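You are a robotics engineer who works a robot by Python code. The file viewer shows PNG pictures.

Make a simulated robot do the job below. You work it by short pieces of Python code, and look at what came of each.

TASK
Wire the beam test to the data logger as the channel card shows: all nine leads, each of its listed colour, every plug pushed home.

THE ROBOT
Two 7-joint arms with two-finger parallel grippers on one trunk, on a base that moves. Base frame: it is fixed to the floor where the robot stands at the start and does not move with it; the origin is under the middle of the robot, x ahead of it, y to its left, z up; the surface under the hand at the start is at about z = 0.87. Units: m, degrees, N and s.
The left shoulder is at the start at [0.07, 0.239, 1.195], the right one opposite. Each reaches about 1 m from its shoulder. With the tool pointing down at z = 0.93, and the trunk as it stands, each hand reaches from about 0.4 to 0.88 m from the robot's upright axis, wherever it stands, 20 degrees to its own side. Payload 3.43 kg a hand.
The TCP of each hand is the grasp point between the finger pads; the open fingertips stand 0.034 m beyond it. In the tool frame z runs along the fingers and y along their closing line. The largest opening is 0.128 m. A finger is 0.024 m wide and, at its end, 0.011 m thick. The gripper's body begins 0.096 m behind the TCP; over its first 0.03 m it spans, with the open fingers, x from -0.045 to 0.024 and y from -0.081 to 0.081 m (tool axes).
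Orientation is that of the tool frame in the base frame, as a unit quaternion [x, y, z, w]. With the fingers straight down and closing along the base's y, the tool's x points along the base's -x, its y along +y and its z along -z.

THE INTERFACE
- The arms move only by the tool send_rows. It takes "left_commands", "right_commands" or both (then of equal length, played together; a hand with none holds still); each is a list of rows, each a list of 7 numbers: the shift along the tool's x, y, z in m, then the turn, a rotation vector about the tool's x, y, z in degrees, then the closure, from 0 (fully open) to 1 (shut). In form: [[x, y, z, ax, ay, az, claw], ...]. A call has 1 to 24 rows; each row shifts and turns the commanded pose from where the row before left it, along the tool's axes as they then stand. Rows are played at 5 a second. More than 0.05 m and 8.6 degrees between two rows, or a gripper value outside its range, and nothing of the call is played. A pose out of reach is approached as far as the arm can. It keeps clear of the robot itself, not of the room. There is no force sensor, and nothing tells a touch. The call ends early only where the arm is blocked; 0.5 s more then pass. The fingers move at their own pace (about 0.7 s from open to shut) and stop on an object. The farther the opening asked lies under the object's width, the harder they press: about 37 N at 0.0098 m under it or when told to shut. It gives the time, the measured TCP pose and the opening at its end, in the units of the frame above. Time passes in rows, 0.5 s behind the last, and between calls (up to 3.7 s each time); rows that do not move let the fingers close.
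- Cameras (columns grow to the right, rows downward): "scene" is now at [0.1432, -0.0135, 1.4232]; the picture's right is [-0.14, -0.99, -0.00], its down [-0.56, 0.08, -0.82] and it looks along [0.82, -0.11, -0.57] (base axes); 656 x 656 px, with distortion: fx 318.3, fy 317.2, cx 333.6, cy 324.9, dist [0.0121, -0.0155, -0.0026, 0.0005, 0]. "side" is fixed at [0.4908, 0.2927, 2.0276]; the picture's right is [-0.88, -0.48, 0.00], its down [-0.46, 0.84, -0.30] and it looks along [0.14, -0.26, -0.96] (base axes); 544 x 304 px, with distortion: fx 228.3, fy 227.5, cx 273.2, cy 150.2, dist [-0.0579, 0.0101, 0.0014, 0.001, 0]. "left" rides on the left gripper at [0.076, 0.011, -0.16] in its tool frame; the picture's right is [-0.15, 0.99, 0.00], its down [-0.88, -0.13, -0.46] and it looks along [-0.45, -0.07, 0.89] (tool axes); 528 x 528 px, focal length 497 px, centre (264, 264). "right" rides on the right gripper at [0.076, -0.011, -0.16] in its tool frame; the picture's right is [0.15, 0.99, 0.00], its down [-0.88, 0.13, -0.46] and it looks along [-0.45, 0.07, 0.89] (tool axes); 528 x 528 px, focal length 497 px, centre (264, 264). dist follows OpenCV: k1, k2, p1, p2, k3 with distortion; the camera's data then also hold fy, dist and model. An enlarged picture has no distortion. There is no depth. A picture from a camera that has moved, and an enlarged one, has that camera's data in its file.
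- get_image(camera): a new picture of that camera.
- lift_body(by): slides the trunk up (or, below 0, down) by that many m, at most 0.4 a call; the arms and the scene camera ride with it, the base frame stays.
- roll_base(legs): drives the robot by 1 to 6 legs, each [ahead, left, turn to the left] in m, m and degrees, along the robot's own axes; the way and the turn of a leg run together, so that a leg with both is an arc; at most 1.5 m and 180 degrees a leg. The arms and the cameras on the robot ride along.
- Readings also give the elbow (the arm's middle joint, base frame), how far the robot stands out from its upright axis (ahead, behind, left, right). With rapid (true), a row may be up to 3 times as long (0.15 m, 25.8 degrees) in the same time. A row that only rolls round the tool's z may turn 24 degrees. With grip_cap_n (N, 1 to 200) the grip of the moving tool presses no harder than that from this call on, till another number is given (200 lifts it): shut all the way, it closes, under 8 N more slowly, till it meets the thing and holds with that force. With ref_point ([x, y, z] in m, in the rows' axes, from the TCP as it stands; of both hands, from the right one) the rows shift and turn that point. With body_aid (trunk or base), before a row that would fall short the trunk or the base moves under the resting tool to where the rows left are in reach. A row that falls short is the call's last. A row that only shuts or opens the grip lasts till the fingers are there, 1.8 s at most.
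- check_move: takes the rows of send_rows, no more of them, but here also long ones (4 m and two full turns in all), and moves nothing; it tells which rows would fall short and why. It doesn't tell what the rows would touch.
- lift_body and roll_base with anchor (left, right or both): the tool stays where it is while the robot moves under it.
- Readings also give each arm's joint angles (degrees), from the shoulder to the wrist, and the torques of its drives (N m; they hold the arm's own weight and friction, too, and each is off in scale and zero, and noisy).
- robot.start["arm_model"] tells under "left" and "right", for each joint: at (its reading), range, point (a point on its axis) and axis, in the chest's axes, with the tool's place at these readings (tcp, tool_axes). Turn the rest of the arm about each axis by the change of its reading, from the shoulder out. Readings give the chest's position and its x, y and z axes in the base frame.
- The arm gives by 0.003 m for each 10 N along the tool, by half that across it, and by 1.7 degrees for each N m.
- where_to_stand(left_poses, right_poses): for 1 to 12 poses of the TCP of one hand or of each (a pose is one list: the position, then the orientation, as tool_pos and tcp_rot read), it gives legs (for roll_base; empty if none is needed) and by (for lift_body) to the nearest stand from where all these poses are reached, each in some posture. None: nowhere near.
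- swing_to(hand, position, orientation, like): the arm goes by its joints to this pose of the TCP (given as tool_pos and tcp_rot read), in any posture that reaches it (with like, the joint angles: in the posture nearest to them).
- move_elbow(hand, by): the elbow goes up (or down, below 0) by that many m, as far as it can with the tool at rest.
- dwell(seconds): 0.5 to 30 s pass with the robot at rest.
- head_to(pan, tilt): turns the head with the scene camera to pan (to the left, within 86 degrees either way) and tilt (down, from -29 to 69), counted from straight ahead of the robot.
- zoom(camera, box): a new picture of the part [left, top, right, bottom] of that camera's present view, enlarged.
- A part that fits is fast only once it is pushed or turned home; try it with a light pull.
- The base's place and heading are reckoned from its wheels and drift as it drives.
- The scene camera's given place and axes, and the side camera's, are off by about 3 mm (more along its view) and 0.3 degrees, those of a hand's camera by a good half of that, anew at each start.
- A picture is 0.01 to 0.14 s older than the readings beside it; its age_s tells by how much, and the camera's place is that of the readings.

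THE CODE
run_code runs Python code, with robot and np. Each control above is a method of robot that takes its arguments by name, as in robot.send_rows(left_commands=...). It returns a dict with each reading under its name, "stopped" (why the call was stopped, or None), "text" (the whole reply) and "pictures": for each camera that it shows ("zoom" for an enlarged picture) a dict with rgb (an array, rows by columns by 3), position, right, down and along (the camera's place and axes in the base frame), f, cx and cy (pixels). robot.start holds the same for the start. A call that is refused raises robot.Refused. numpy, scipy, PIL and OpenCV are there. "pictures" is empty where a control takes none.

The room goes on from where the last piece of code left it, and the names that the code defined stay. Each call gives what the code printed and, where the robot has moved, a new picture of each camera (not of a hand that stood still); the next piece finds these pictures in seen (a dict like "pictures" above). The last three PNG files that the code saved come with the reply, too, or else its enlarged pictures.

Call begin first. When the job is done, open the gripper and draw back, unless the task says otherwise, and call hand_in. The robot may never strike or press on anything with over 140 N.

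Request:
begin()

```text
The code runs in /workdir/runs/start0.
time_s: 0.0
left_tool_pos: [0.7312, 0.1675, 1.1918]
left_tcp_rot: [0.0, 1.0, 0.0, -0.001]
left_gripper_width: 0.1279
left_joint angles: [108.8, 19.7, -87.4, 58.5, -79.4, 106.6, -139.1]
left_joint torques: [22.04, -1.21, 6.28, -2.24, -0.18, 0.13, 0.14]
left_elbow: [0.4632, 0.3537, 1.3316]
right_tool_pos: [0.4487, -0.3403, 1.1908]
right_tcp_rot: [0.0, 1.0, 0.001, -0.001]
right_gripper_width: 0.1278
right_joint angles: [-14.8, 133.3, 28.8, 118.9, -49.4, 77.2, -138.9]
right_joint torques: [12.22, 12.83, 6.98, -5.55, 0.03, 0.13, -0.01]
right_elbow: [0.1754, -0.54, 1.4828]
trunk travel left (down, up): [-0.675, 0.265]
robot x, y, heading: [-0.002, 0.0006, 0.2]
stands out: [0.786, 0.299, 0.427, 0.629]
chest position: [0.0047, -0.0011, 1.1944]
chest axes: [[1.0, 0.0, -0.0039], [0.0, 1.0, 0.0008], [0.0039, -0.0008, 1.0]]
head pan, tilt: [-8.0, 34.3]
at 0 s; pictures: scene, right, left, side
```

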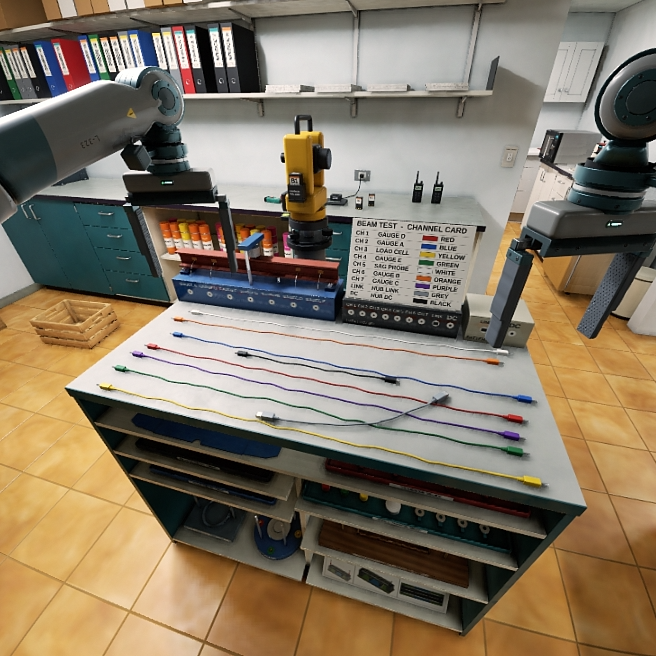

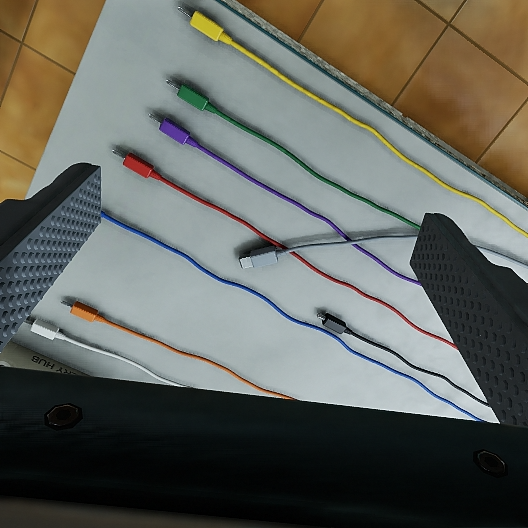

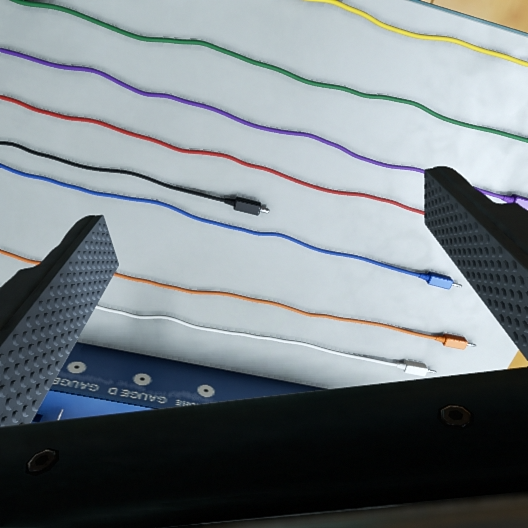

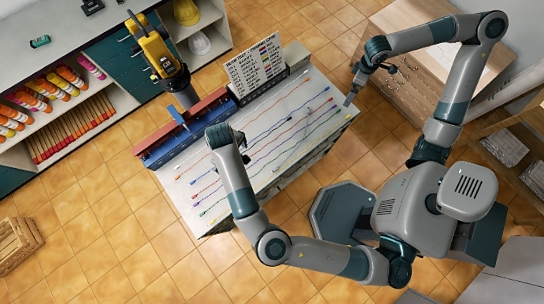

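```python
from PIL import Image
import cv2, json
print(robot.start.keys())
print(robot.start['arm_model'])
def save(p,name):
    Image.fromarray(p['rgb']).save(name)
r=robot.zoom(camera='scene',box=[340,205,490,355]); save(r['pictures']['zoom'],'a.png'); print(r['text']); print({k:v for k,v in r['pictures']['zoom'].items() if k!='rgb'}, r['pictures']['zoom']['rgb'].shape)
r=robot.zoom(camera='scene',box=[165,200,355,390]); save(r['pictures']['zoom'],'b.png')
r=robot.zoom(camera='scene',box=[430,270,560,400]); save(r['pictures']['zoom'],'c.png')
```

```text
dict_keys(['stopped', 'text', 'time_s', 'left_tool_pos', 'left_tcp_rot', 'left_gripper_width', 'left_joint angles', 'left_joint torques', 'left_elbow', 'right_tool_pos', 'right_tcp_rot', 'right_gripper_width', 'right_joint angles', 'right_joint torques', 'right_elbow', 'trunk travel left (down, up)', 'robot x, y, heading', 'stands out', 'chest position', 'chest axes', 'head pan, tilt', 'pictures', 'arm_model'])
{'left': {'at': [108.76, 19.66, -87.36, 58.48, -79.36, 106.58, -139.15], 'range': [[-66.0, 170.0], [-23.0, 147.0], [-147.0, 147.0], [2.0, 144.0], [-164.0, 164.0], [-115.0, 115.0], [-172.0, 172.0]], 'point': [[0.0653, 0.1643, 0.0005], [0.0653, 0.2404, 0.0004], [0.1798, 0.2837, 0.0397], [0.4567, 0.3539, 0.1365], [0.5543, 0.312, 0.1738], [0.7199, 0.1687, 0.2404], [0.7203, 0.1687, 0.1854]], 'axis': [[0.0, -1.0, 0.0008], [-0.3253, 0.0008, 0.9456], [-0.8905, -0.3367, -0.306], [0.3396, -0.0442, -0.9395], [-0.7237, 0.6258, -0.291], [0.6532, 0.7572, 0.004], [-0.0071, 0.0008, 1.0]], 'slides': [False, False, False, False, False, False, False], 'tcp': [0.7216, 0.1685, 0.0044], 'tool_axes': [[-1.0, -0.0013, -0.0071], [-0.0012, 1.0, -0.0008], [0.0071, -0.0008, -1.0]]}, 'right': {'at': [-14.84, 133.34, 28.84, 118.89, -49.39,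 77.15, -138.91], 'range': [[-66.0, 170.0], [-23.0, 147.0], [-147.0, 147.0], [2.0, 144.0], [-164.0, 164.0], [-115.0, 115.0], [-172.0, 172.0]], 'point': [[0.0653, -0.1623, 0.0008], [0.0653, -0.2385, 0.0008], [0.0876, -0.3319, 0.0862], [0.1701, -0.539, 0.2894], [0.2691, -0.4855, 0.2868], [0.4375, -0.3388, 0.237], [0.4379, -0.3388, 0.182]], 'axis': [[0.0, -1.0, 0.0008], [-0.9676, 0.0002, 0.2524], [0.1732, -0.7268, 0.6647], [-0.3059, 0.6018, 0.7377], [0.736, 0.641, -0.2178], [-0.6576, 0.7533, -0.005], [0.0068, -0.0007, -1.0]], 'slides': [False, False, False, False, False, False, False], 'tcp': [0.4391, -0.3389, 0.001], 'tool_axes': [[-1.0, -0.0006, -0.0068], [-0.0006, 1.0, -0.0007], [0.0068, -0.0007, -1.0]]}}
4.37 times; it has an f, cx and cy of its own
{'position': array([ 0.1432, -0.0135,  1.4232]), 'right': array([-1.394e-01, -9.902e-01, -3.000e-04]), 'down': array([-0.5614,  0.0793, -0.8238]), 'along': array([ 0.8158, -0.1147, -0.5669]), 'f': 1390.9, 'cx': -27.0, 'cy': 523.2, 'age_s': 0.046} (656, 656, 3)
at 0 s; pictures: a.png, b.png, c.png
```

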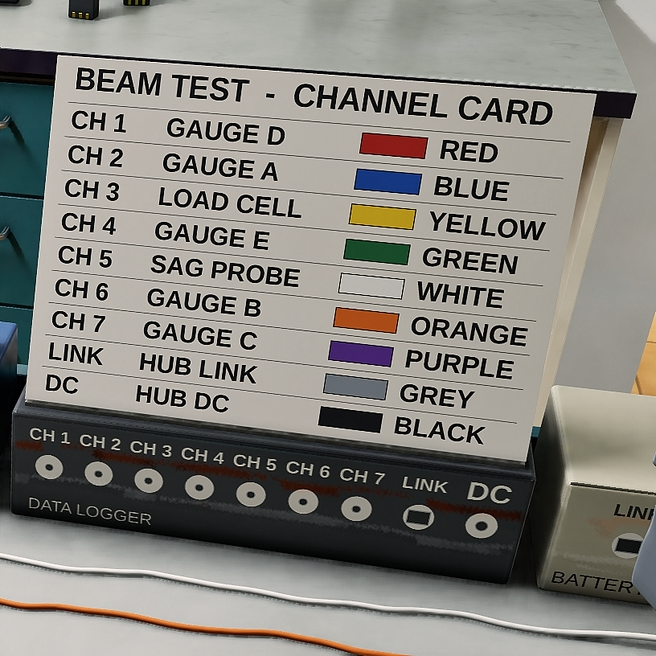

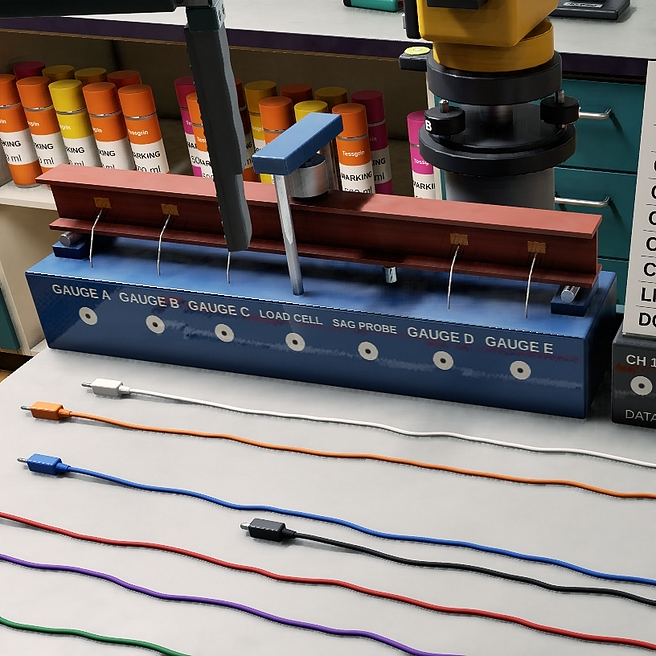

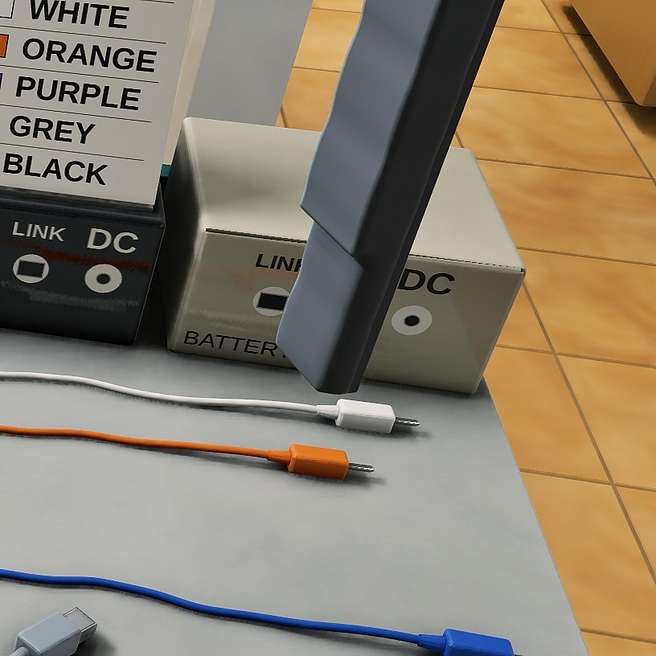

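```python
from scipy.spatial.transform import Rotation as Rot
import time
def ray(p,u,v):
    f=p['f']; fy=p.get('fy',f)
    x=(u-p['cx'])/f; y=(v-p['cy'])/fy
    if 'dist' in p and p['dist'] is not None:
        K=np.array([[f,0,p['cx']],[0,fy,p['cy']],[0,0,1.]])
        x,y=cv2.undistortPoints(np.array([[[u,v]]],float),K,np.array(p['dist'],float))[0,0]
    d=x*np.array(p['right'])+y*np.array(p['down'])+np.array(p['along'])
    return np.array(p['position'],float), d/np.linalg.norm(d)
def onz(p,u,v,z):
    o,d=ray(p,u,v); return o+d*(z-o[2])/d[2]
def proj(p,X):
    X=np.array(X,float)-np.array(p['position'])
    c=np.array([X@p['right'],X@p['down'],X@p['along']])
    f=p['f']; fy=p.get('fy',f)
    if 'dist' in p and p['dist'] is not None:
        K=np.array([[f,0,p['cx']],[0,fy,p['cy']],[0,0,1.]])
        return cv2.projectPoints(c.reshape(1,1,3),np.zeros(3),np.zeros(3),K,np.array(p['dist'],float))[0][0,0]
    return np.array([p['cx']+f*c[0]/c[2],p['cy']+fy*c[1]/c[2]])
def tri(rays):
    A=np.zeros((3,3));b=np.zeros(3)
    for o,d in rays:
        M=np.eye(3)-np.outer(d,d);A+=M;b+=M@o
    X=np.linalg.solve(A,b)
    return X,[float(np.linalg.norm(np.cross(X-o,d))) for o,d in rays]
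np.set_printoptions(precision=4,suppress=True,linewidth=160)
S=robot.start['pictures']
for k in S: print(k,{a:b for a,b in S[k].items() if a!='rgb'})
for n,uv in dict(FL=(66,388),FR=(587,508),BR=(537,345),beamL=(178,300),beamR=(334,320),logL=(343,323),logR=(456,338),hubL=(463,340),hubR=(524,348),
  yL=(105,386),yR=(532,481),wL=(195,312),wR=(502,352),gA=(266,416),gB=(440,400),kA=(243,354),kB=(390,380)).items():
    print(n,onz(S['scene'],*uv,0.87))
print(tri([ray(S['scene'],532,481),ray(S['right'],207,26)]))
print(tri([ray(S['scene'],514,418),ray(S['right'],138,166)]))
print(tri([ray(S['scene'],243,354),ray(S['left'],248,206)]))
print(tri([ray(S['scene'],178,334),ray(S['left'],440,281)]))
r=robot.zoom(camera='scene',box=[60,280,300,520]); save(r['pictures']['zoom'],'a.png')
r=robot.zoom(camera='scene',box=[360,300,600,540]); save(r['pictures']['zoom'],'b.png')
r=robot.zoom(camera='side',box=[130,10,370,250]); save(r['pictures']['zoom'],'c.png')
```

```text
scene {'position': array([ 0.1432, -0.0135,  1.4232]), 'right': array([-0.1394, -0.9902, -0.0003]), 'down': array([-0.5614,  0.0793, -0.8238]), 'along': array([ 0.8158, -0.1147, -0.5669]), 'f': 318.3, 'cx': 333.6, 'cy': 324.9, 'fy': 317.2, 'dist': array([ 0.0121, -0.0155, -0.0026,  0.0005,  0.    ]), 'model': 'radial', 'age_s': 0.046}
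right {'position': array([ 0.3724, -0.3529,  1.3518]), 'right': array([-0.1469,  0.9891, -0.0002]), 'down': array([0.881 , 0.1309, 0.4546]), 'along': array([ 0.4497,  0.0666, -0.8907]), 'f': 497.0, 'cx': 264.0, 'cy': 264.0, 'age_s': 0.034}
left {'position': array([0.6551, 0.1781, 1.3534]), 'right': array([ 0.1454,  0.9894, -0.0006]), 'down': array([ 0.8808, -0.1291,  0.4554]), 'along': array([ 0.4505, -0.0668, -0.8903]), 'f': 497.0, 'cx': 264.0, 'cy': 264.0, 'age_s': 0.034}
side {'position': array([0.4908, 0.2927, 2.0276]), 'right': array([-0.8767, -0.481 ,  0.    ]), 'down': array([-0.4594,  0.8373, -0.2963]), 'along': array([ 0.1425, -0.2598, -0.9551]), 'f': 228.3, 'cx': 273.2, 'cy': 150.2, 'fy': 227.5, 'dist': array([-0.0579,  0.0101,  0.0014,  0.001 ,  0.    ]), 'model': 'radial', 'age_s': 0.095}
FL [0.7628 0.542  0.87  ]
FR [ 0.3424 -0.468   0.87  ]
BR [ 0.7596 -0.6742  0.87  ]
beamL [1.1638 0.3853 0.87  ]
beamR [ 0.966  -0.1305  0.87  ]
logL [ 0.9455 -0.1557  0.87  ]
logR [ 0.823  -0.4657  0.87  ]
hubL [ 0.8111 -0.4811  0.87  ]
hubR [ 0.7525 -0.63    0.87  ]
yL [0.7577 0.4525 0.87  ]
yR [ 0.3997 -0.4069  0.87  ]
wL [1.0749 0.3106 0.87  ]
wR [ 0.745  -0.5602  0.87  ]
gA [0.6139 0.0681 0.87  ]
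gB [ 0.6049 -0.3231  0.87  ]
kA [0.8353 0.1367 0.87  ]
kB [ 0.6834 -0.2288  0.87  ]
(array([ 0.3924, -0.3984,  0.8831]), [0.0014064083136432449, 0.0014064083136432022])
(array([ 0.5258, -0.453 ,  0.8785]), [0.0024232160405222884, 0.0024232160405221206])
(array([0.8292, 0.1355, 0.8747]), [0.0001735787150227365, 0.00017357871502261604])
(array([0.9449, 0.3298, 0.8771]), [0.0002817879236627076, 0.00028178792366257723])
at 0 s; pictures: a.png, b.png, c.png
```

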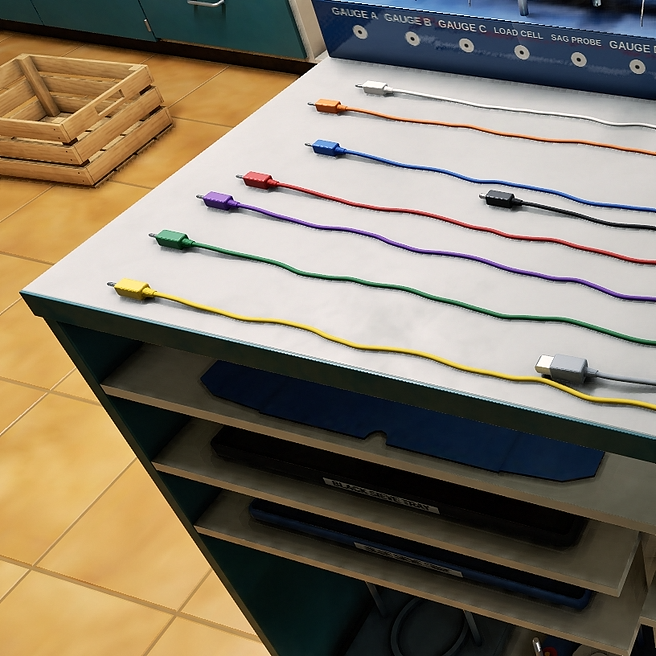

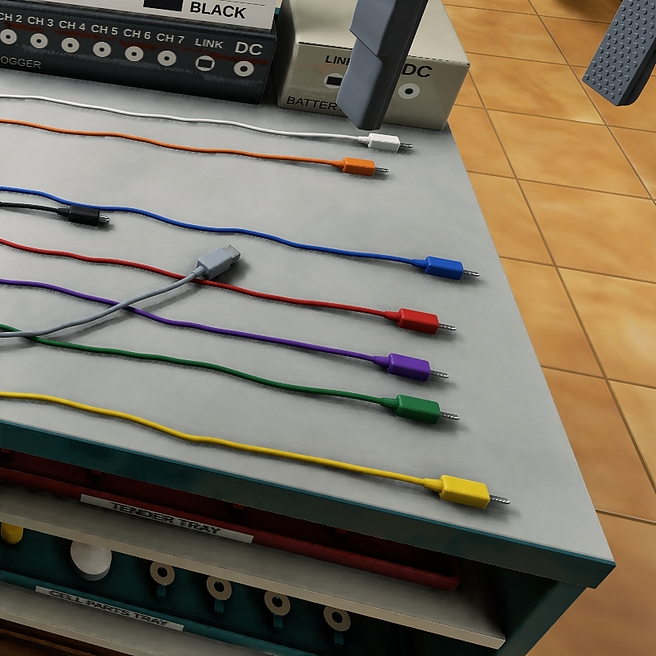

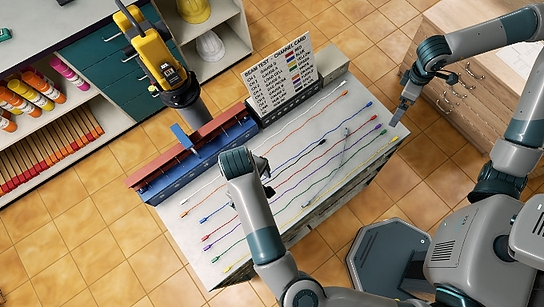

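```python
r=robot.head_to(pan=-10,tilt=69)
print(r['text'])
r=robot.zoom(camera='side',box=[270,120,450,300]); Z=r['pictures']['zoom']; save(Z,'a.png')
for uv in [(309,214),(322,187),(349,181),(312,235),(375,193)]:
    print(uv,[onz(S['side'],*uv,z) for z in (0.1,0.2,0.3)])
```

```text
time_s: 1.4
left_tool_pos: [0.7309, 0.1678, 1.192]
left_tcp_rot: [0.0, 1.0, 0.001, -0.002]
left_gripper_width: 0.1279
left_joint angles: [108.8, 19.7, -87.4, 58.5, -79.3, 106.7, -139.1]
left_joint torques: [22.22, -1.28, 6.34, -2.13, -0.19, 0.14, 0.14]
left_elbow: [0.4632, 0.3537, 1.3316]
right_tool_pos: [0.4491, -0.3401, 1.1907]
right_tcp_rot: [0.0, 1.0, 0.001, -0.001]
right_gripper_width: 0.1278
right_joint angles: [-14.9, 133.4, 28.9, 118.8, -49.3, 77.2, -139.0]
right_joint torques: [12.18, 12.82, 6.95, -5.54, 0.05, 0.13, -0.02]
right_elbow: [0.1754, -0.54, 1.4828]
trunk travel left (down, up): [-0.675, 0.265]
robot x, y, heading: [-0.002, 0.0006, 0.2]
stands out: [0.786, 0.299, 0.427, 0.629]
chest position: [0.0047, -0.0011, 1.1944]
chest axes: [[1.0, 0.0, -0.0039], [0.0, 1.0, 0.0008], [0.0039, -0.0008, 1.0]]
head pan, tilt: [-9.9, 68.7]
(309, 214) [array([0.2589, 0.1076, 0.1   ]), array([0.2709, 0.1172, 0.2   ]), array([0.283 , 0.1268, 0.3   ])]
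(322, 187) [array([ 0.2603, -0.1437,  0.1   ]), array([ 0.2723, -0.1211,  0.2   ]), array([ 0.2842, -0.0984,  0.3   ])]
(349, 181) [array([ 0.0787, -0.3009,  0.1   ]), array([ 0.1001, -0.2701,  0.2   ]), array([ 0.1214, -0.2393,  0.3   ])]
(312, 235) [array([0.1652, 0.2427, 0.1   ]), array([0.1821, 0.2453, 0.2   ]), array([0.199 , 0.2479, 0.3   ])]
(375, 193) [array([-0.1576, -0.3126,  0.1   ]), array([-0.124 , -0.2812,  0.2   ]), array([-0.0903, -0.2498,  0.3   ])]
at 1 s; pictures: scene, side, a.png
```

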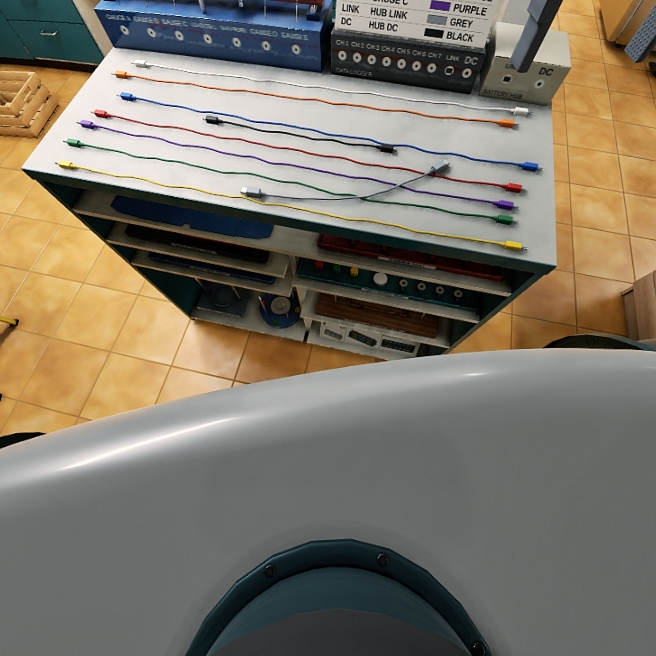

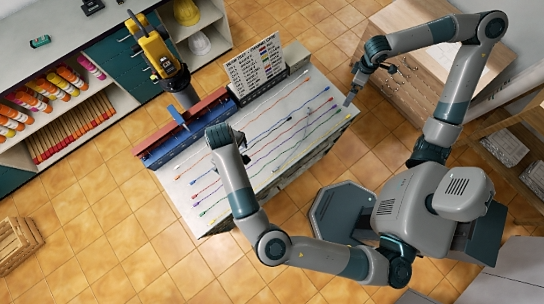

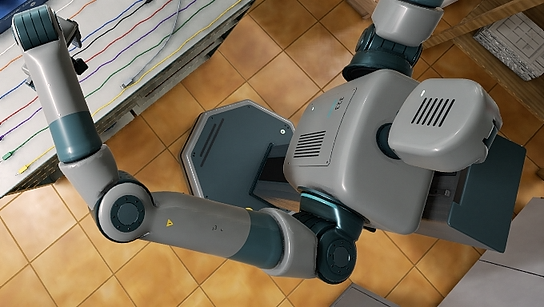

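```python
r=robot.head_to(pan=86,tilt=50)
for uv in [(350,284),(400,303),(510,238),(470,275),(544,243)]:
    print(uv,[onz(S['side'],*uv,z) for z in (0.0,0.4,0.8)])
```

```text
(350, 284) [array([-0.2879,  0.4328,  0.    ]), array([-0.1343,  0.4052,  0.4   ]), array([0.0194, 0.3775, 0.8   ])]
(400, 303) [array([-0.7009,  0.3736,  0.    ]), array([-0.4658,  0.3576,  0.4   ]), array([-0.2307,  0.3417,  0.8   ])]
(510, 238) [array([-1.4086, -0.5502,  0.    ]), array([-1.0339, -0.3839,  0.4   ]), array([-0.6592, -0.2176,  0.8   ])]
(470, 275) [array([-1.1597, -0.0921,  0.    ]), array([-0.8341, -0.0162,  0.4   ]), array([-0.5085,  0.0598,  0.8   ])]
(544, 243) [array([-1.6999, -0.6553,  0.    ]), array([-1.2677, -0.4683,  0.4   ]), array([-0.8355, -0.2813,  0.8   ])]
at 4 s; pictures: scene, side
```

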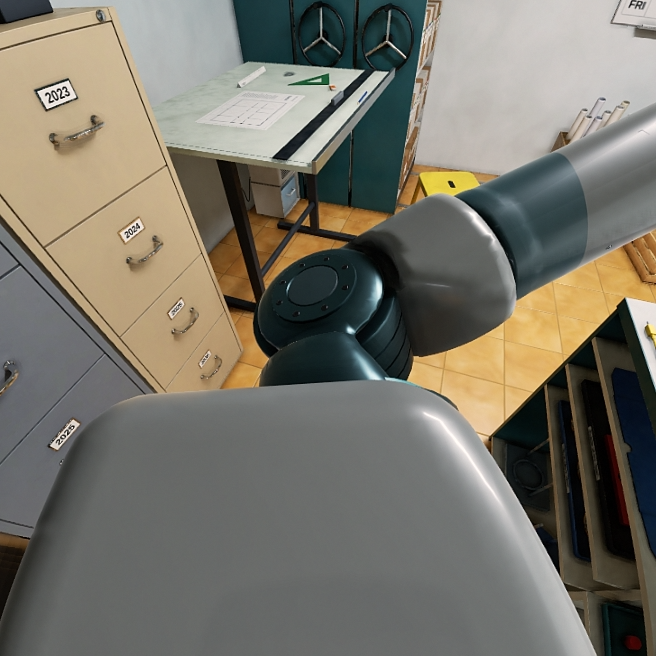

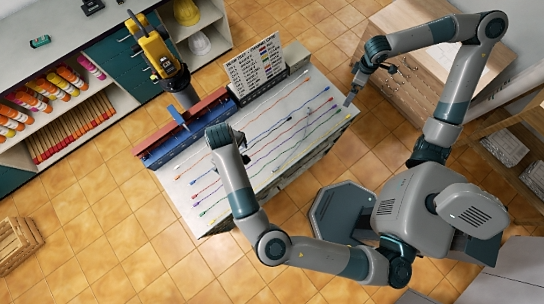

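```python
p=seen['scene']
for uv in [(243,352),(222,385)]: print(uv,onz(p,*uv,0.0))
for uv in [(108,6)]: print(uv,[onz(p,*uv,z) for z in (1.32,1.3,1.2)])
r=robot.head_to(pan=-80,tilt=40)
```

```text
(243, 352) [-0.3611  1.0917  0.    ]
(222, 385) [-0.4425  0.8968  0.    ]
(108, 6) [array([-0.3864,  1.1349,  1.32  ]), array([-0.4972,  1.3974,  1.3   ]), array([-1.0513,  2.71  ,  1.2   ])]
at 6 s; pictures: scene, side
```

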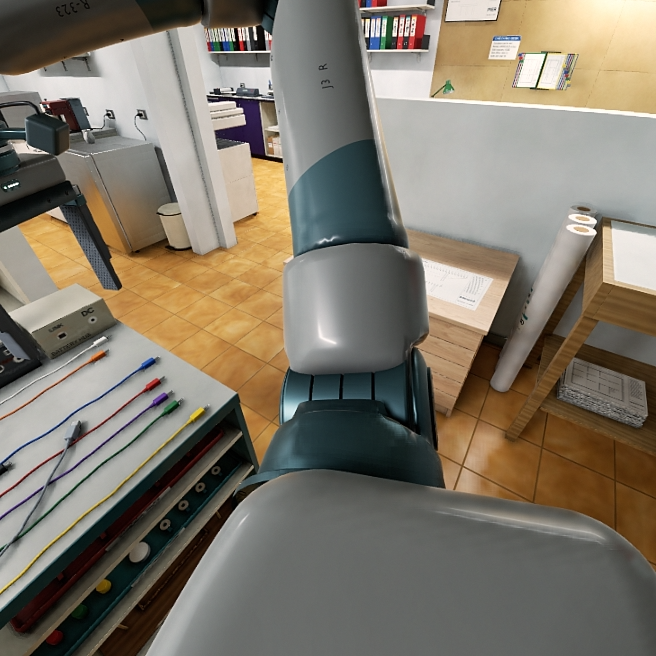

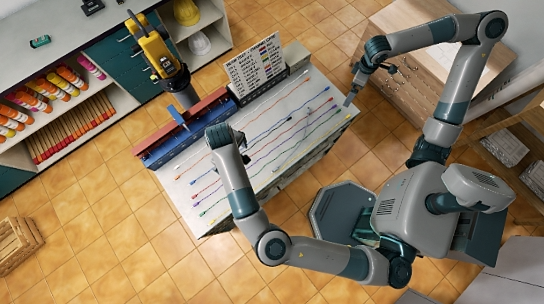

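```python
r=robot.head_to(pan=0,tilt=40)
r=robot.roll_base(legs=[[0,0,-22.8],[0.09,0.245,0]])
print(r['text'])
```

```text
time_s: 12.2
left_tool_pos: [0.916, 0.0631, 1.1938]
left_tcp_rot: [0.194, 0.981, 0.001, 0.0]
left_gripper_width: 0.1279
left_joint angles: [108.8, 19.7, -87.4, 58.5, -79.3, 106.7, -139.1]
left_joint torques: [22.09, -1.38, 6.43, -2.35, -0.25, 0.11, 0.09]
left_elbow: [0.7376, 0.3387, 1.3283]
right_tool_pos: [0.4611, -0.2981, 1.1908]
right_tcp_rot: [0.195, 0.981, 0.001, -0.001]
right_gripper_width: 0.1278
right_joint angles: [-14.9, 133.3, 28.8, 118.9, -49.3, 77.2, -138.9]
right_joint torques: [11.68, 12.78, 7.08, -5.76, 0.02, 0.05, -0.06]
right_elbow: [0.1322, -0.3778, 1.4832]
trunk travel left (down, up): [-0.675, 0.265]
robot x, y, heading: [0.1786, 0.187, -22.4]
stands out: [0.786, 0.299, 0.427, 0.63]
chest position: [0.1811, 0.1853, 1.1949]
chest axes: [[0.924, -0.3823, -0.0037], [0.3823, 0.924, 0.0012], [0.003, -0.0025, 1.0]]
head pan, tilt: [0.1, 39.9]
at 12 s; pictures: scene, right, left, side
```

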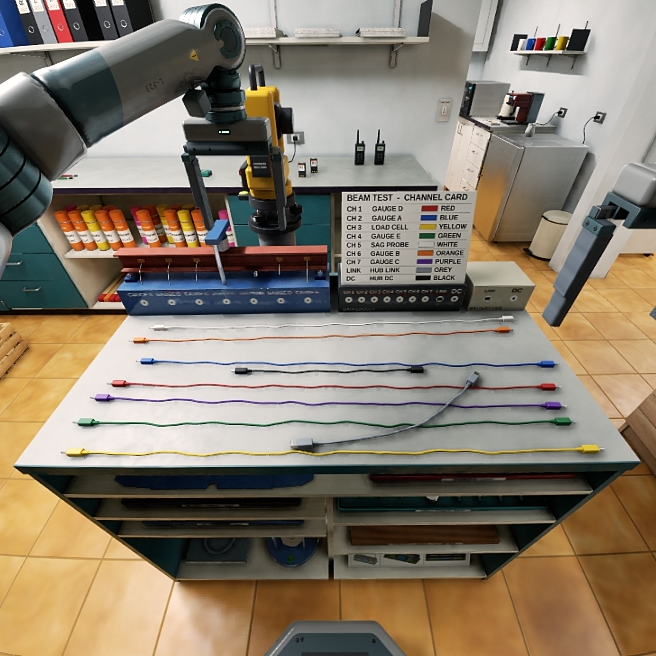

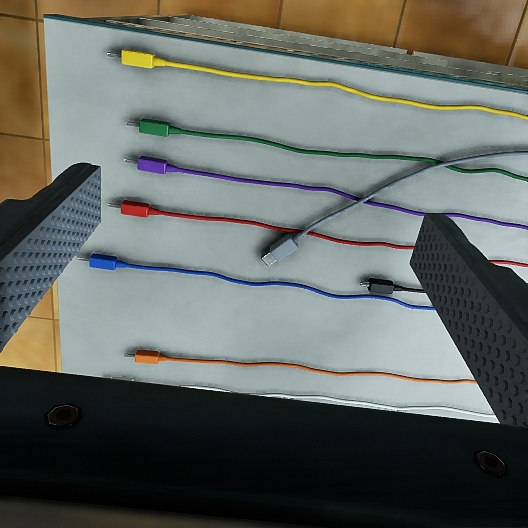

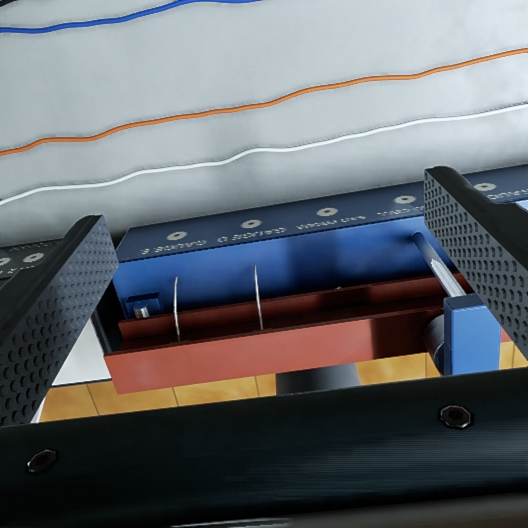

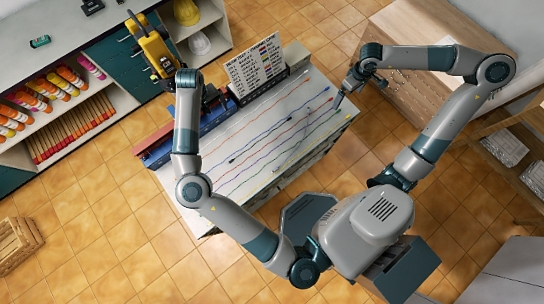

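```python
p=seen['scene']
FL=onz(p,14,467,0.87);FR=onz(p,640,461,0.87);print(FL,FR,np.degrees(np.arctan2(-(FL-FR)[0],(FL-FR)[1])))
TH=np.radians(-22.6)
RT=Rot.from_euler('z',TH).as_matrix()   # bench -> base
def B(v): return RT@np.array(v,float)
def T(v): return RT.T@np.array(v,float)
def ori(yaw,tilt,roll=0):
    y_=np.radians(yaw);t=np.radians(tilt)
    a=np.array([np.cos(y_),np.sin(y_),0]);yy=np.array([-np.sin(y_),np.cos(y_),0])
    z=np.sin(t)*a-np.cos(t)*np.array([0,0,1.]);x=np.cross(yy,z)
    R=np.c_[x,yy,z]
    return Rot.from_rotvec(a*np.radians(roll)).as_matrix()@R
ST={}
def upd(r):
    for k,v in r.items():
        if k not in('pictures','text'): ST[k]=v
    return r
upd(r)
def pose(h):
    return T(ST[h+'_tool_pos']), RT.T@Rot.from_quat(ST[h+'_tcp_rot']).as_matrix()
def toT(p):
    q=dict(p)
    for k in('position','right','down','along'): q[k]=T(p[k])
    return q
def mkrows(p0,R0,p1,R1,claw,step=0.04,astep=8.0,n=None):
    rv=Rot.from_matrix(R0.T@R1).as_rotvec()
    if n is None: n=max(1,int(np.ceil(np.linalg.norm(p1-p0)/step)),int(np.ceil(np.degrees(np.linalg.norm(rv))/astep)))
    rows=[];R=R0
    for i in range(n):
        rows.append([*map(float,R.T@(p1-p0)/n),*map(float,np.degrees(rv/n)),float(claw)])
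        R=R@Rot.from_rotvec(rv/n).as_matrix()
    return rows
AM=robot.start['arm_model']
def fk(h,q):
    m=AM[h];Rr=np.eye(3);t=np.zeros(3);pts=[]
    for i in range(7):
        pt=np.array(m['point'][i]);ax=np.array(m['axis'][i]);ax=ax/np.linalg.norm(ax)
        pts.append(Rr@pt+t)
        Ri=Rot.from_rotvec(ax*np.radians(q[i]-m['at'][i])).as_matrix()
        t=t+Rr@(pt-Ri@pt);Rr=Rr@Ri
    C=np.array(ST['chest axes']).T;c=np.array(ST['chest position'])
    return T(c+C@(Rr@np.array(m['tcp'])+t)),RT.T@C@Rr@np.array(m['tool_axes']).T,[T(c+C@x) for x in pts]
for h in('left','right'):
    print(pose(h),fk(h,ST[h+'_joint angles'])[:2])
print(T(ST['chest position']),T(FL),T(FR))
ps=toT(p)
PL=dict(white=((159,327),(506,318)),orange=((140,340),(504,331)),blue=((147,361),(546,364)),black=((241,371),(417,369)),red=((119,383),(547,386)),purple=((102,398),(552,405)),green=((86,422),(563,421)),yellow=((76,452),(589,449)),grey=((303,443),(473,379)))
P0={}
for k,v in PL.items():
    P0[k]=[onz(ps,*uv,0.877) for uv in v];print(k,P0[k])
```

```text
[0.7581 0.5523 0.87  ] [ 0.3507 -0.4672  0.87  ] -21.782688235967427
(array([0.8214, 0.4103, 1.1938]), array([[-1.    , -0.004 , -0.0004],
       [-0.004 ,  1.    ,  0.002 ],
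       [ 0.0004,  0.002 , -1.    ]])) (array([0.8167, 0.4113, 1.1971]), array([[-1.    , -0.0045,  0.0016],
       [-0.0046,  1.    ,  0.0015],
       [-0.0016,  0.0015, -1.    ]]))
(array([ 0.5403, -0.098 ,  1.1908]), array([[-1.    , -0.002 , -0.0024],
       [-0.002 ,  1.    ,  0.0016],
       [ 0.0024,  0.0016, -1.    ]])) (array([ 0.5353, -0.0974,  1.1932]), array([[-1.    , -0.0017, -0.0003],
       [-0.0017,  1.    ,  0.0015],
       [ 0.0002,  0.0016, -1.    ]]))
[0.096  0.2407 1.1949] [0.4877 0.8012 0.87  ] [ 0.5033 -0.2965  0.87  ]
white [array([0.859 , 0.6978, 0.877 ]), array([ 0.8984, -0.2169,  0.877 ])]
orange [array([0.809 , 0.7239, 0.877 ]), array([ 0.8454, -0.1903,  0.877 ])]
blue [array([0.7379, 0.6745, 0.877 ]), array([ 0.7308, -0.2395,  0.877 ])]
black [array([0.7083, 0.4509, 0.877 ]), array([0.7155, 0.0564, 0.877 ])]
red [array([0.6725, 0.7056, 0.877 ]), array([ 0.6672, -0.2098,  0.877 ])]
purple [array([0.6327, 0.7203, 0.877 ]), array([ 0.6186, -0.1954,  0.877 ])]
green [array([0.5759, 0.7199, 0.877 ]), array([ 0.5815, -0.1975,  0.877 ])]
yellow [array([0.5145, 0.7017, 0.877 ]), array([ 0.5236, -0.2131,  0.877 ])]
grey [array([0.5348, 0.2988, 0.877 ]), array([ 0.6866, -0.0593,  0.877 ])]
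at 12 s; pictures: none, as the robot has not moved
```

```python
def chk(h,poses):
    p,R=pose(h);rows=[]
    for (p1,R1) in poses:
        p1=np.array(p1,float)
        rows+=mkrows(p,R,p1,R1,0.5,n=1);p,R=p1,R1
    r=robot.check_move(**{h+'_commands':rows})
    return r['text']
t=25
print(chk('left',[((0.75,0.6,1.05),ori(45,t)),((0.86,0.69,0.91),ori(90,t)),((0.51,0.69,0.91),ori(90,t)),((0.8,0.7,0.95),ori(0,t)),((0.91,0.73,0.94),ori(0,t)),((0.91,0.28,0.94),ori(0,t)),((0.91,-0.09,0.94),ori(0,t))]))
print(chk('right',[((0.7,-0.1,1.05),ori(-45,t)),((0.90,-0.2,0.91),ori(-90,t)),((0.52,-0.2,0.91),ori(-90,t)),((0.8,-0.2,0.95),ori(0,t)),((0.91,-0.25,0.94),ori(0,t)),((0.91,0.2,0.94),ori(0,t))]))
```

```text
left hand would fall short: row 7 (row 7: joint 2 at its end (1 is at the shoulder); short by 0.162 m and 0.0 degrees; no clear posture reaches the last pose from here; it does with the base 0.141 m ahead and -0.141 to the left; with body_aid the robot looks for a place from which the rows are in reach)
right hand would fall short: row 2, 3, 5, 6 (row 2: joint 1, 2 at its end (1 is at the shoulder); short by 0.111 m and 19.0 degrees; another posture of the arm reaches the last pose; with body_aid the robot looks for a place from which the rows are in reach)
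at 12 s; pictures: scene, side
```

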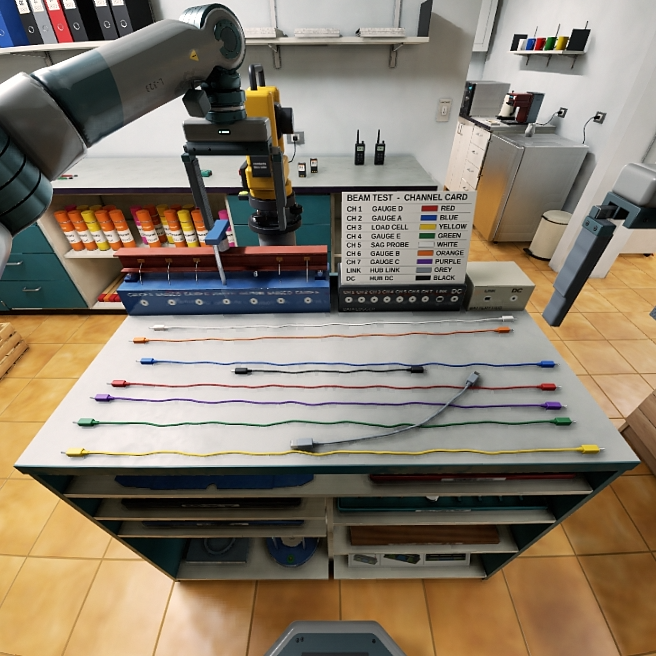

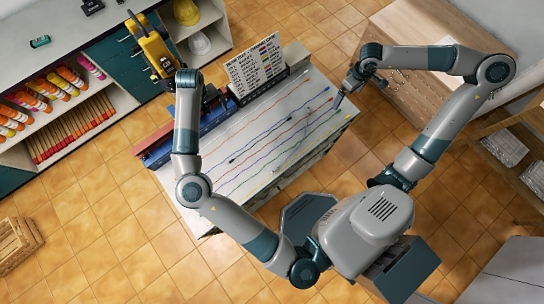

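```python
from scipy.optimize import least_squares
def ik(h,p,R,q0,w=0.002,qref=None):
    rg=np.array(AM[h]['range']);mid=rg.mean(1);half=(rg[:,1]-rg[:,0])/2
    def f(q):
        pp,RR,_=fk(h,q)
        reg=w*((q-mid)/half)**3 if qref is None else w*(q-qref)/100
        return np.r_[pp-p,0.3*Rot.from_matrix(R.T@RR).as_rotvec(),reg]
    s=least_squares(f,np.clip(q0,rg[:,0]+1,rg[:,1]-1),bounds=(rg[:,0],rg[:,1]),x_scale=50,max_nfev=60)
    return s.x,np.linalg.norm(s.fun[:6]),fk(h,s.x)[2][3]
rng=np.random.default_rng(0)
def sols(h,p,R,n=12):
    rg=np.array(AM[h]['range']);out=[]
    for i in range(n):
        q,e,el=ik(h,np.array(p),R,rng.uniform(rg[:,0],rg[:,1]))
        if e<0.002 and not any(np.abs(q-o[0]).max()<10 for o in out): out.append((q,e,el))
    return out
t0=time.time()
for h,p_,R_ in [('right',(0.90,-0.2,0.91),ori(-90,25)),('right',(0.52,-0.2,0.91),ori(-90,25)),('right',(0.91,0.2,0.94),ori(0,25)),('right',(0.91,-0.25,0.94),ori(0,25)),('right',(0.71,0.45,0.91),ori(90,25)),('left',(0.86,0.69,0.91),ori(90,25)),('left',(0.91,0.28,0.94),ori(0,25))]:
    print(h,p_)
    for q,e,el in sols(h,p_,R_): print('   ',q.round(0),el.round(2))
print(time.time()-t0)
```

```text
right (0.9, -0.2, 0.91)
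    [ 85.  24. -91.  36.  65. -90. 103.] [ 0.57 -0.14  1.16]
    [  88.   23. -103.   36. -104.   86.  -75.] [ 0.57 -0.14  1.17]
    [  85.   -8.   90.   36.   69.   74. -114.] [0.59 0.03 1.15]
    [ 80.  -7.  73.  36. -94. -80.  65.] [0.59 0.02 1.13]
    [ 75.  -4.  52.  36. -74. -87.  66.] [0.58 0.01 1.1 ]
right (0.52, -0.2, 0.91)
    [123. -15. 147. 132. 119.  12. 143.] [0.53 0.09 1.4 ]
    [  91.   69. -105.  132.   70. -102.  154.] [ 0.35 -0.38  1.19]
    [  96.   68. -111.  132. -109.  100.  -25.] [ 0.35 -0.38  1.2 ]
right (0.91, 0.2, 0.94)
    [ 85.  12. -88.  66.  65. -75.  57.] [ 0.59 -0.05  1.16]
right (0.91, -0.25, 0.94)
    [  91.   47. -100.   60.   89.  -58.   14.] [ 0.48 -0.29  1.2 ]
    [  87.   48.  -91.   60.  -96.   62. -166.] [ 0.48 -0.29  1.18]
    [ 93.  -4. 105.  60. 101.  65. 119.] [0.59 0.   1.21]
    [ 83.  47. -82.  60.  79. -65.  14.] [ 0.47 -0.29  1.16]
    [ 87.  -5.  92.  60. -67. -73. -59.] [0.59 0.01 1.17]
right (0.71, 0.45, 0.91)
    [ 84.  -0. -92.  74. -88.  63. 162.] [0.59 0.04 1.15]
    [ 79.  -0. -85.  74.  86. -68. -18.] [0.58 0.04 1.12]
left (0.86, 0.69, 0.91)
    [ 67.  -8.  45.  55. -68. -93.  56.] [0.56 0.44 1.05]
    [  69.  -10.   50.   55.  108.   90. -125.] [0.57 0.43 1.06]
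    [  72.   30.  -60.   55.   41. -105.  104.] [0.53 0.67 1.09]
    [ 64.  -4.  32.  55. -56. -99.  59.] [0.56 0.47 1.03]
left (0.91, 0.28, 0.94)
    [  56.  -19.   -1.   65.  164.   98. -171.] [0.52 0.34 1.  ]
    [ 67.   4. -48.  65.  32. -94.  40.] [0.56 0.48 1.05]
    [  91.   11. -100.   65. -106.   68. -120.] [0.59 0.53 1.2 ]
    [ 85.  11. -88.  65.  65. -75.  57.] [0.59 0.53 1.16]
4.49998927116394
at 12 s; pictures: none, as the robot has not moved
```

```python
def quatB(R): return [float(x) for x in Rot.from_matrix(RT@R).as_quat()]
def swing(h,p,R,like):
    r=upd(robot.swing_to(hand=h,position=[float(x) for x in B(p)],orientation=quatB(R),like=[float(x) for x in like]))
    print(r['stopped'],ST[h+'_joint angles'],pose(h)[0]);return r
p_=np.array((0.62,-0.10,1.17));R_=ori(0,25)
q,e,el=ik('right',p_,R_,np.array([95,55,-90,100,80,-85,30.]));print(q,e,el)
try:
    r=swing('right',p_,R_,q);print(r['text'])
except robot.Refused as ex: print('ref',ex)
```

```text
[119.1195  65.6331 -91.6796 125.2438  92.557  -90.7756  59.7084] 9.701553747781416e-06 [ 0.3435 -0.3741  1.2949]
None [116.4, 65.8, -87.0, 125.7, 92.7, -93.1, 60.1] [ 0.6205 -0.1003  1.1701]
time_s: 20.0
left_tool_pos: [0.9163, 0.0632, 1.1936]
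left_tcp_rot: [0.194, 0.981, 0.001, 0.0]
left_gripper_width: 0.1279
left_joint angles: [108.9, 19.6, -87.2, 58.2, -79.4, 107.0, -139.2]
left_joint torques: [22.21, -1.33, 6.33, -2.14, -0.17, 0.15, 0.13]
left_elbow: [0.7385, 0.3431, 1.3288]
right_tool_pos: [0.5343, -0.331, 1.1701]
right_tcp_rot: [0.191, 0.957, -0.042, 0.212]
right_gripper_width: 0.1278
right_joint angles: [116.4, 65.8, -87.0, 125.7, 92.7, -93.1, 60.1]
right_joint torques: [15.2, -8.12, 8.68, -3.41, -0.29, 0.25, -0.04]
right_elbow: [0.1751, -0.4781, 1.2824]
trunk travel left (down, up): [-0.675, 0.265]
robot x, y, heading: [0.1786, 0.187, -22.4]
stands out: [0.786, 0.299, 0.426, 0.691]
chest position: [0.1816, 0.1848, 1.1925]
chest axes: [[0.924, -0.3823, -0.0041], [0.3823, 0.924, 0.001], [0.0034, -0.0025, 1.0]]
head pan, tilt: [0.1, 39.9]
at 20 s; pictures: scene, right, side
```

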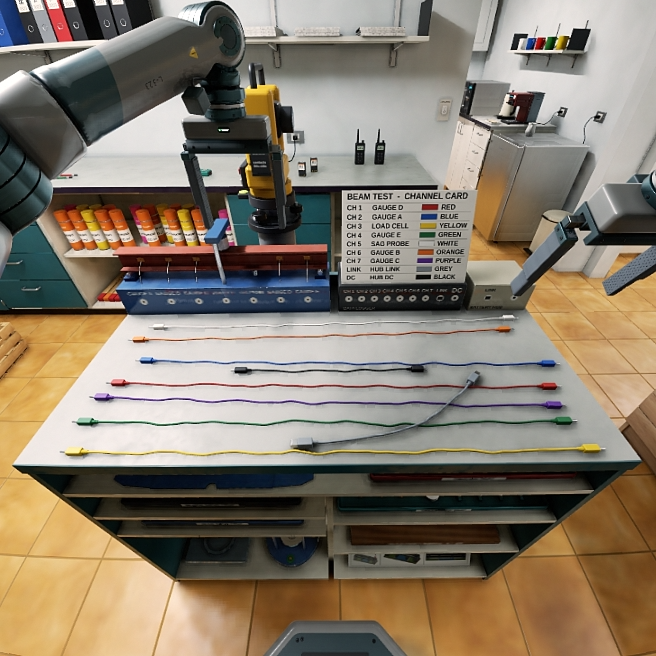

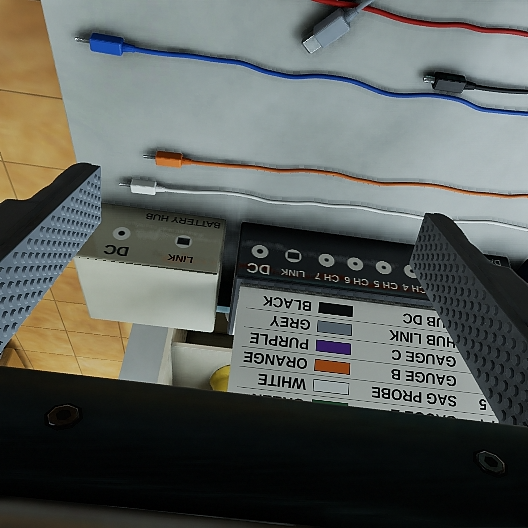

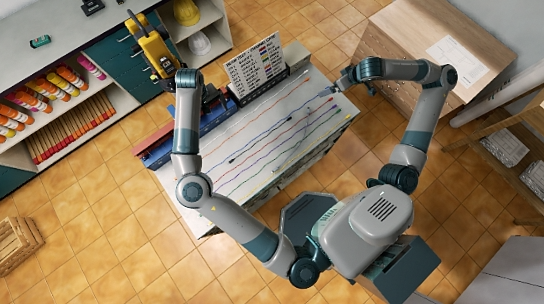

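```python
CL={'left':0.0,'right':0.0}
LAST={}
def send(h,rows,**kw):
    r=None
    for i in range(0,len(rows),24):
        r=upd(robot.send_rows(**{h+'_commands':rows[i:i+24]},**kw))
        LAST.update(r['pictures'])
        if r['stopped']:
            print('STOPPED',r['stopped']);break
    CL[h]=rows[-1][6]
    return r
def path(h,wps,claw=None,step=0.035,astep=7.0,**kw):
    p,R=pose(h);rows=[]
    c=CL[h] if claw is None else claw
    for p1,R1 in wps:
        p1=np.array(p1,float);R1=R if R1 is None else R1
        rows+=mkrows(p,R,p1,R1,c,step,astep);p,R=p1,R1
    return send(h,rows,**kw)
def go(h,p,R=None,**kw): return path(h,[(p,R)],**kw)
def rep(h):
    p,R=pose(h);a=np.cross(R[:,1],[0,0,1]);yaw=np.degrees(np.arctan2(a[1],a[0]))
    e=Rot.from_matrix(ori(yaw,0).T@R).as_rotvec()
    print(h,p,'yaw %.1f'%yaw,'rv',np.degrees(e).round(1),'w',ST[h+'_gripper_width'],ST[h+'_joint angles'])
r=go('left',(0.62,0.58,1.17),ori(0,25));rep('left');print(r['pictures'].keys())
p_=np.array((0.62,0.58,1.17));R_=ori(0,25)
try:
    r=swing('left',p_,R_,[116.4, 65.8, -87.0, 125.7, 92.7, -93.1, 60.1]);rep('left')
except robot.Refused as ex: print('ref',ex)
q,e,el=ik('left',p_,R_,np.array([116,65,-87,125,92,-93,60.]));print(q,e,el)
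```

```text
left [0.6169 0.5836 1.1717] yaw 0.3 rv [  0.1 -25.   -0. ] w 0.1279 [115.9, 65.5, -86.4, 125.7, -87.2, 93.2, -119.6]
dict_keys([])
None [115.2, 64.9, -85.7, 125.6, 92.5, -93.4, 60.6] [0.6204 0.5793 1.1697]
left [0.6204 0.5793 1.1697] yaw 0.0 rv [  0.1 -25.   -0. ] w 0.1279 [115.2, 64.9, -85.7, 125.6, 92.5, -93.4, 60.6]
[119.6355  64.46   -92.0829 124.8204  92.8866 -90.598   60.2019] 9.383294439521433e-06 [0.3452 0.8559 1.2965]
at 30 s; pictures: scene, left, side
```

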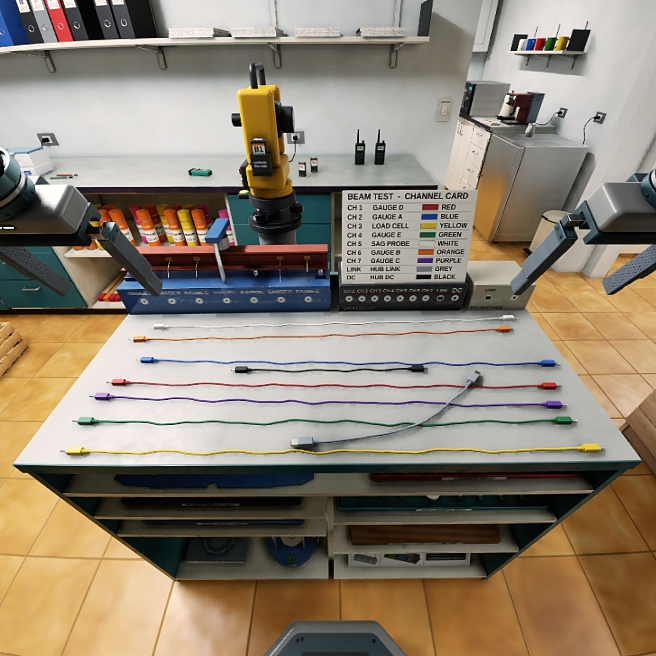

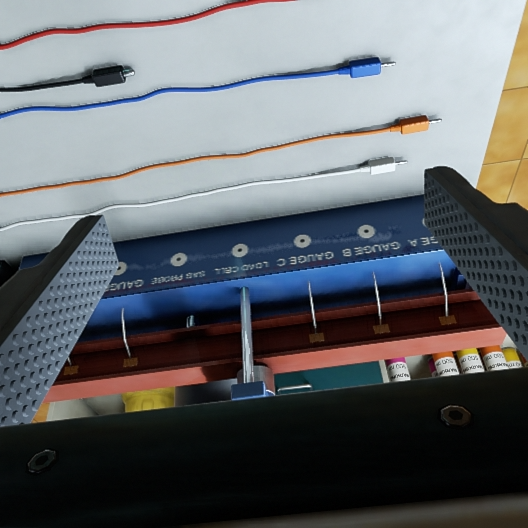

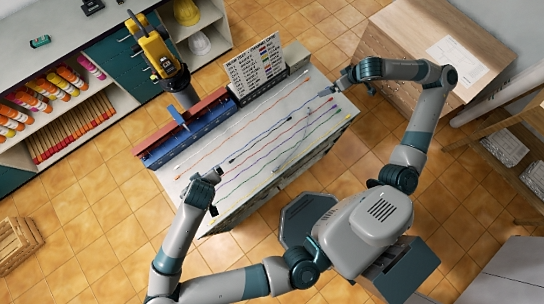

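```python
def snap(cam):
    r=robot.get_image(camera=cam)
    upd(r)
    p=toT(r['pictures'][cam]);p['cam']=cam
    if cam in('left','right'): p['tool']=pose(cam)
    return p
def zoomp(cam,box):
    r=robot.zoom(camera=cam,box=[int(round(b)) for b in box]);upd(r)
    p=toT(r['pictures']['zoom']);p['cam']=cam
    if cam in('left','right'): p['tool']=pose(cam)
    return p
def settle(s=0.5): return upd(robot.dwell(seconds=s))
r=robot.get_image(camera='right');print(r['text'])
SV=[]
for l in(-0.19,-0.04,0.10):
    go('right',(0.84,l,0.99),ori(0,30));rep('right');settle();rep('right')
    SV.append(snap('right'))
for i,n in enumerate('abc'): save(SV[i],n+'.png')
```

```text
taken
right [ 0.8385 -0.1953  0.9915] yaw 0.1 rv [  0.1 -29.9  -0. ] w 0.1278 [94.8, 58.4, -96.5, 90.4, 75.2, -62.5, 36.2]
right [ 0.8387 -0.195   0.9913] yaw 0.3 rv [  0.1 -30.   -0. ] w 0.1278 [94.8, 58.4, -96.5, 90.4, 75.0, -62.4, 36.4]
right [ 0.8436 -0.0368  0.9905] yaw -0.3 rv [  0.1 -29.9  -0. ] w 0.1278 [95.5, 45.3, -97.8, 97.1, 68.0, -67.9, 57.7]
right [ 0.8436 -0.037   0.9904] yaw -0.3 rv [  0.1 -29.9  -0. ] w 0.1278 [95.4, 45.3, -97.8, 97.1, 68.0, -67.9, 57.7]
right [0.8396 0.1009 0.9913] yaw 0.0 rv [  0. -30.  -0.] w 0.1278 [94.9, 31.2, -96.5, 96.2, 65.5, -73.8, 70.0]
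right [0.84   0.1009 0.9912] yaw 0.3 rv [ -0.2 -30.    0.1] w 0.1278 [94.8, 31.3, -96.4, 96.2, 65.6, -73.5, 69.7]
at 37 s; pictures: scene, right, side, a.png, b.png, c.png
```

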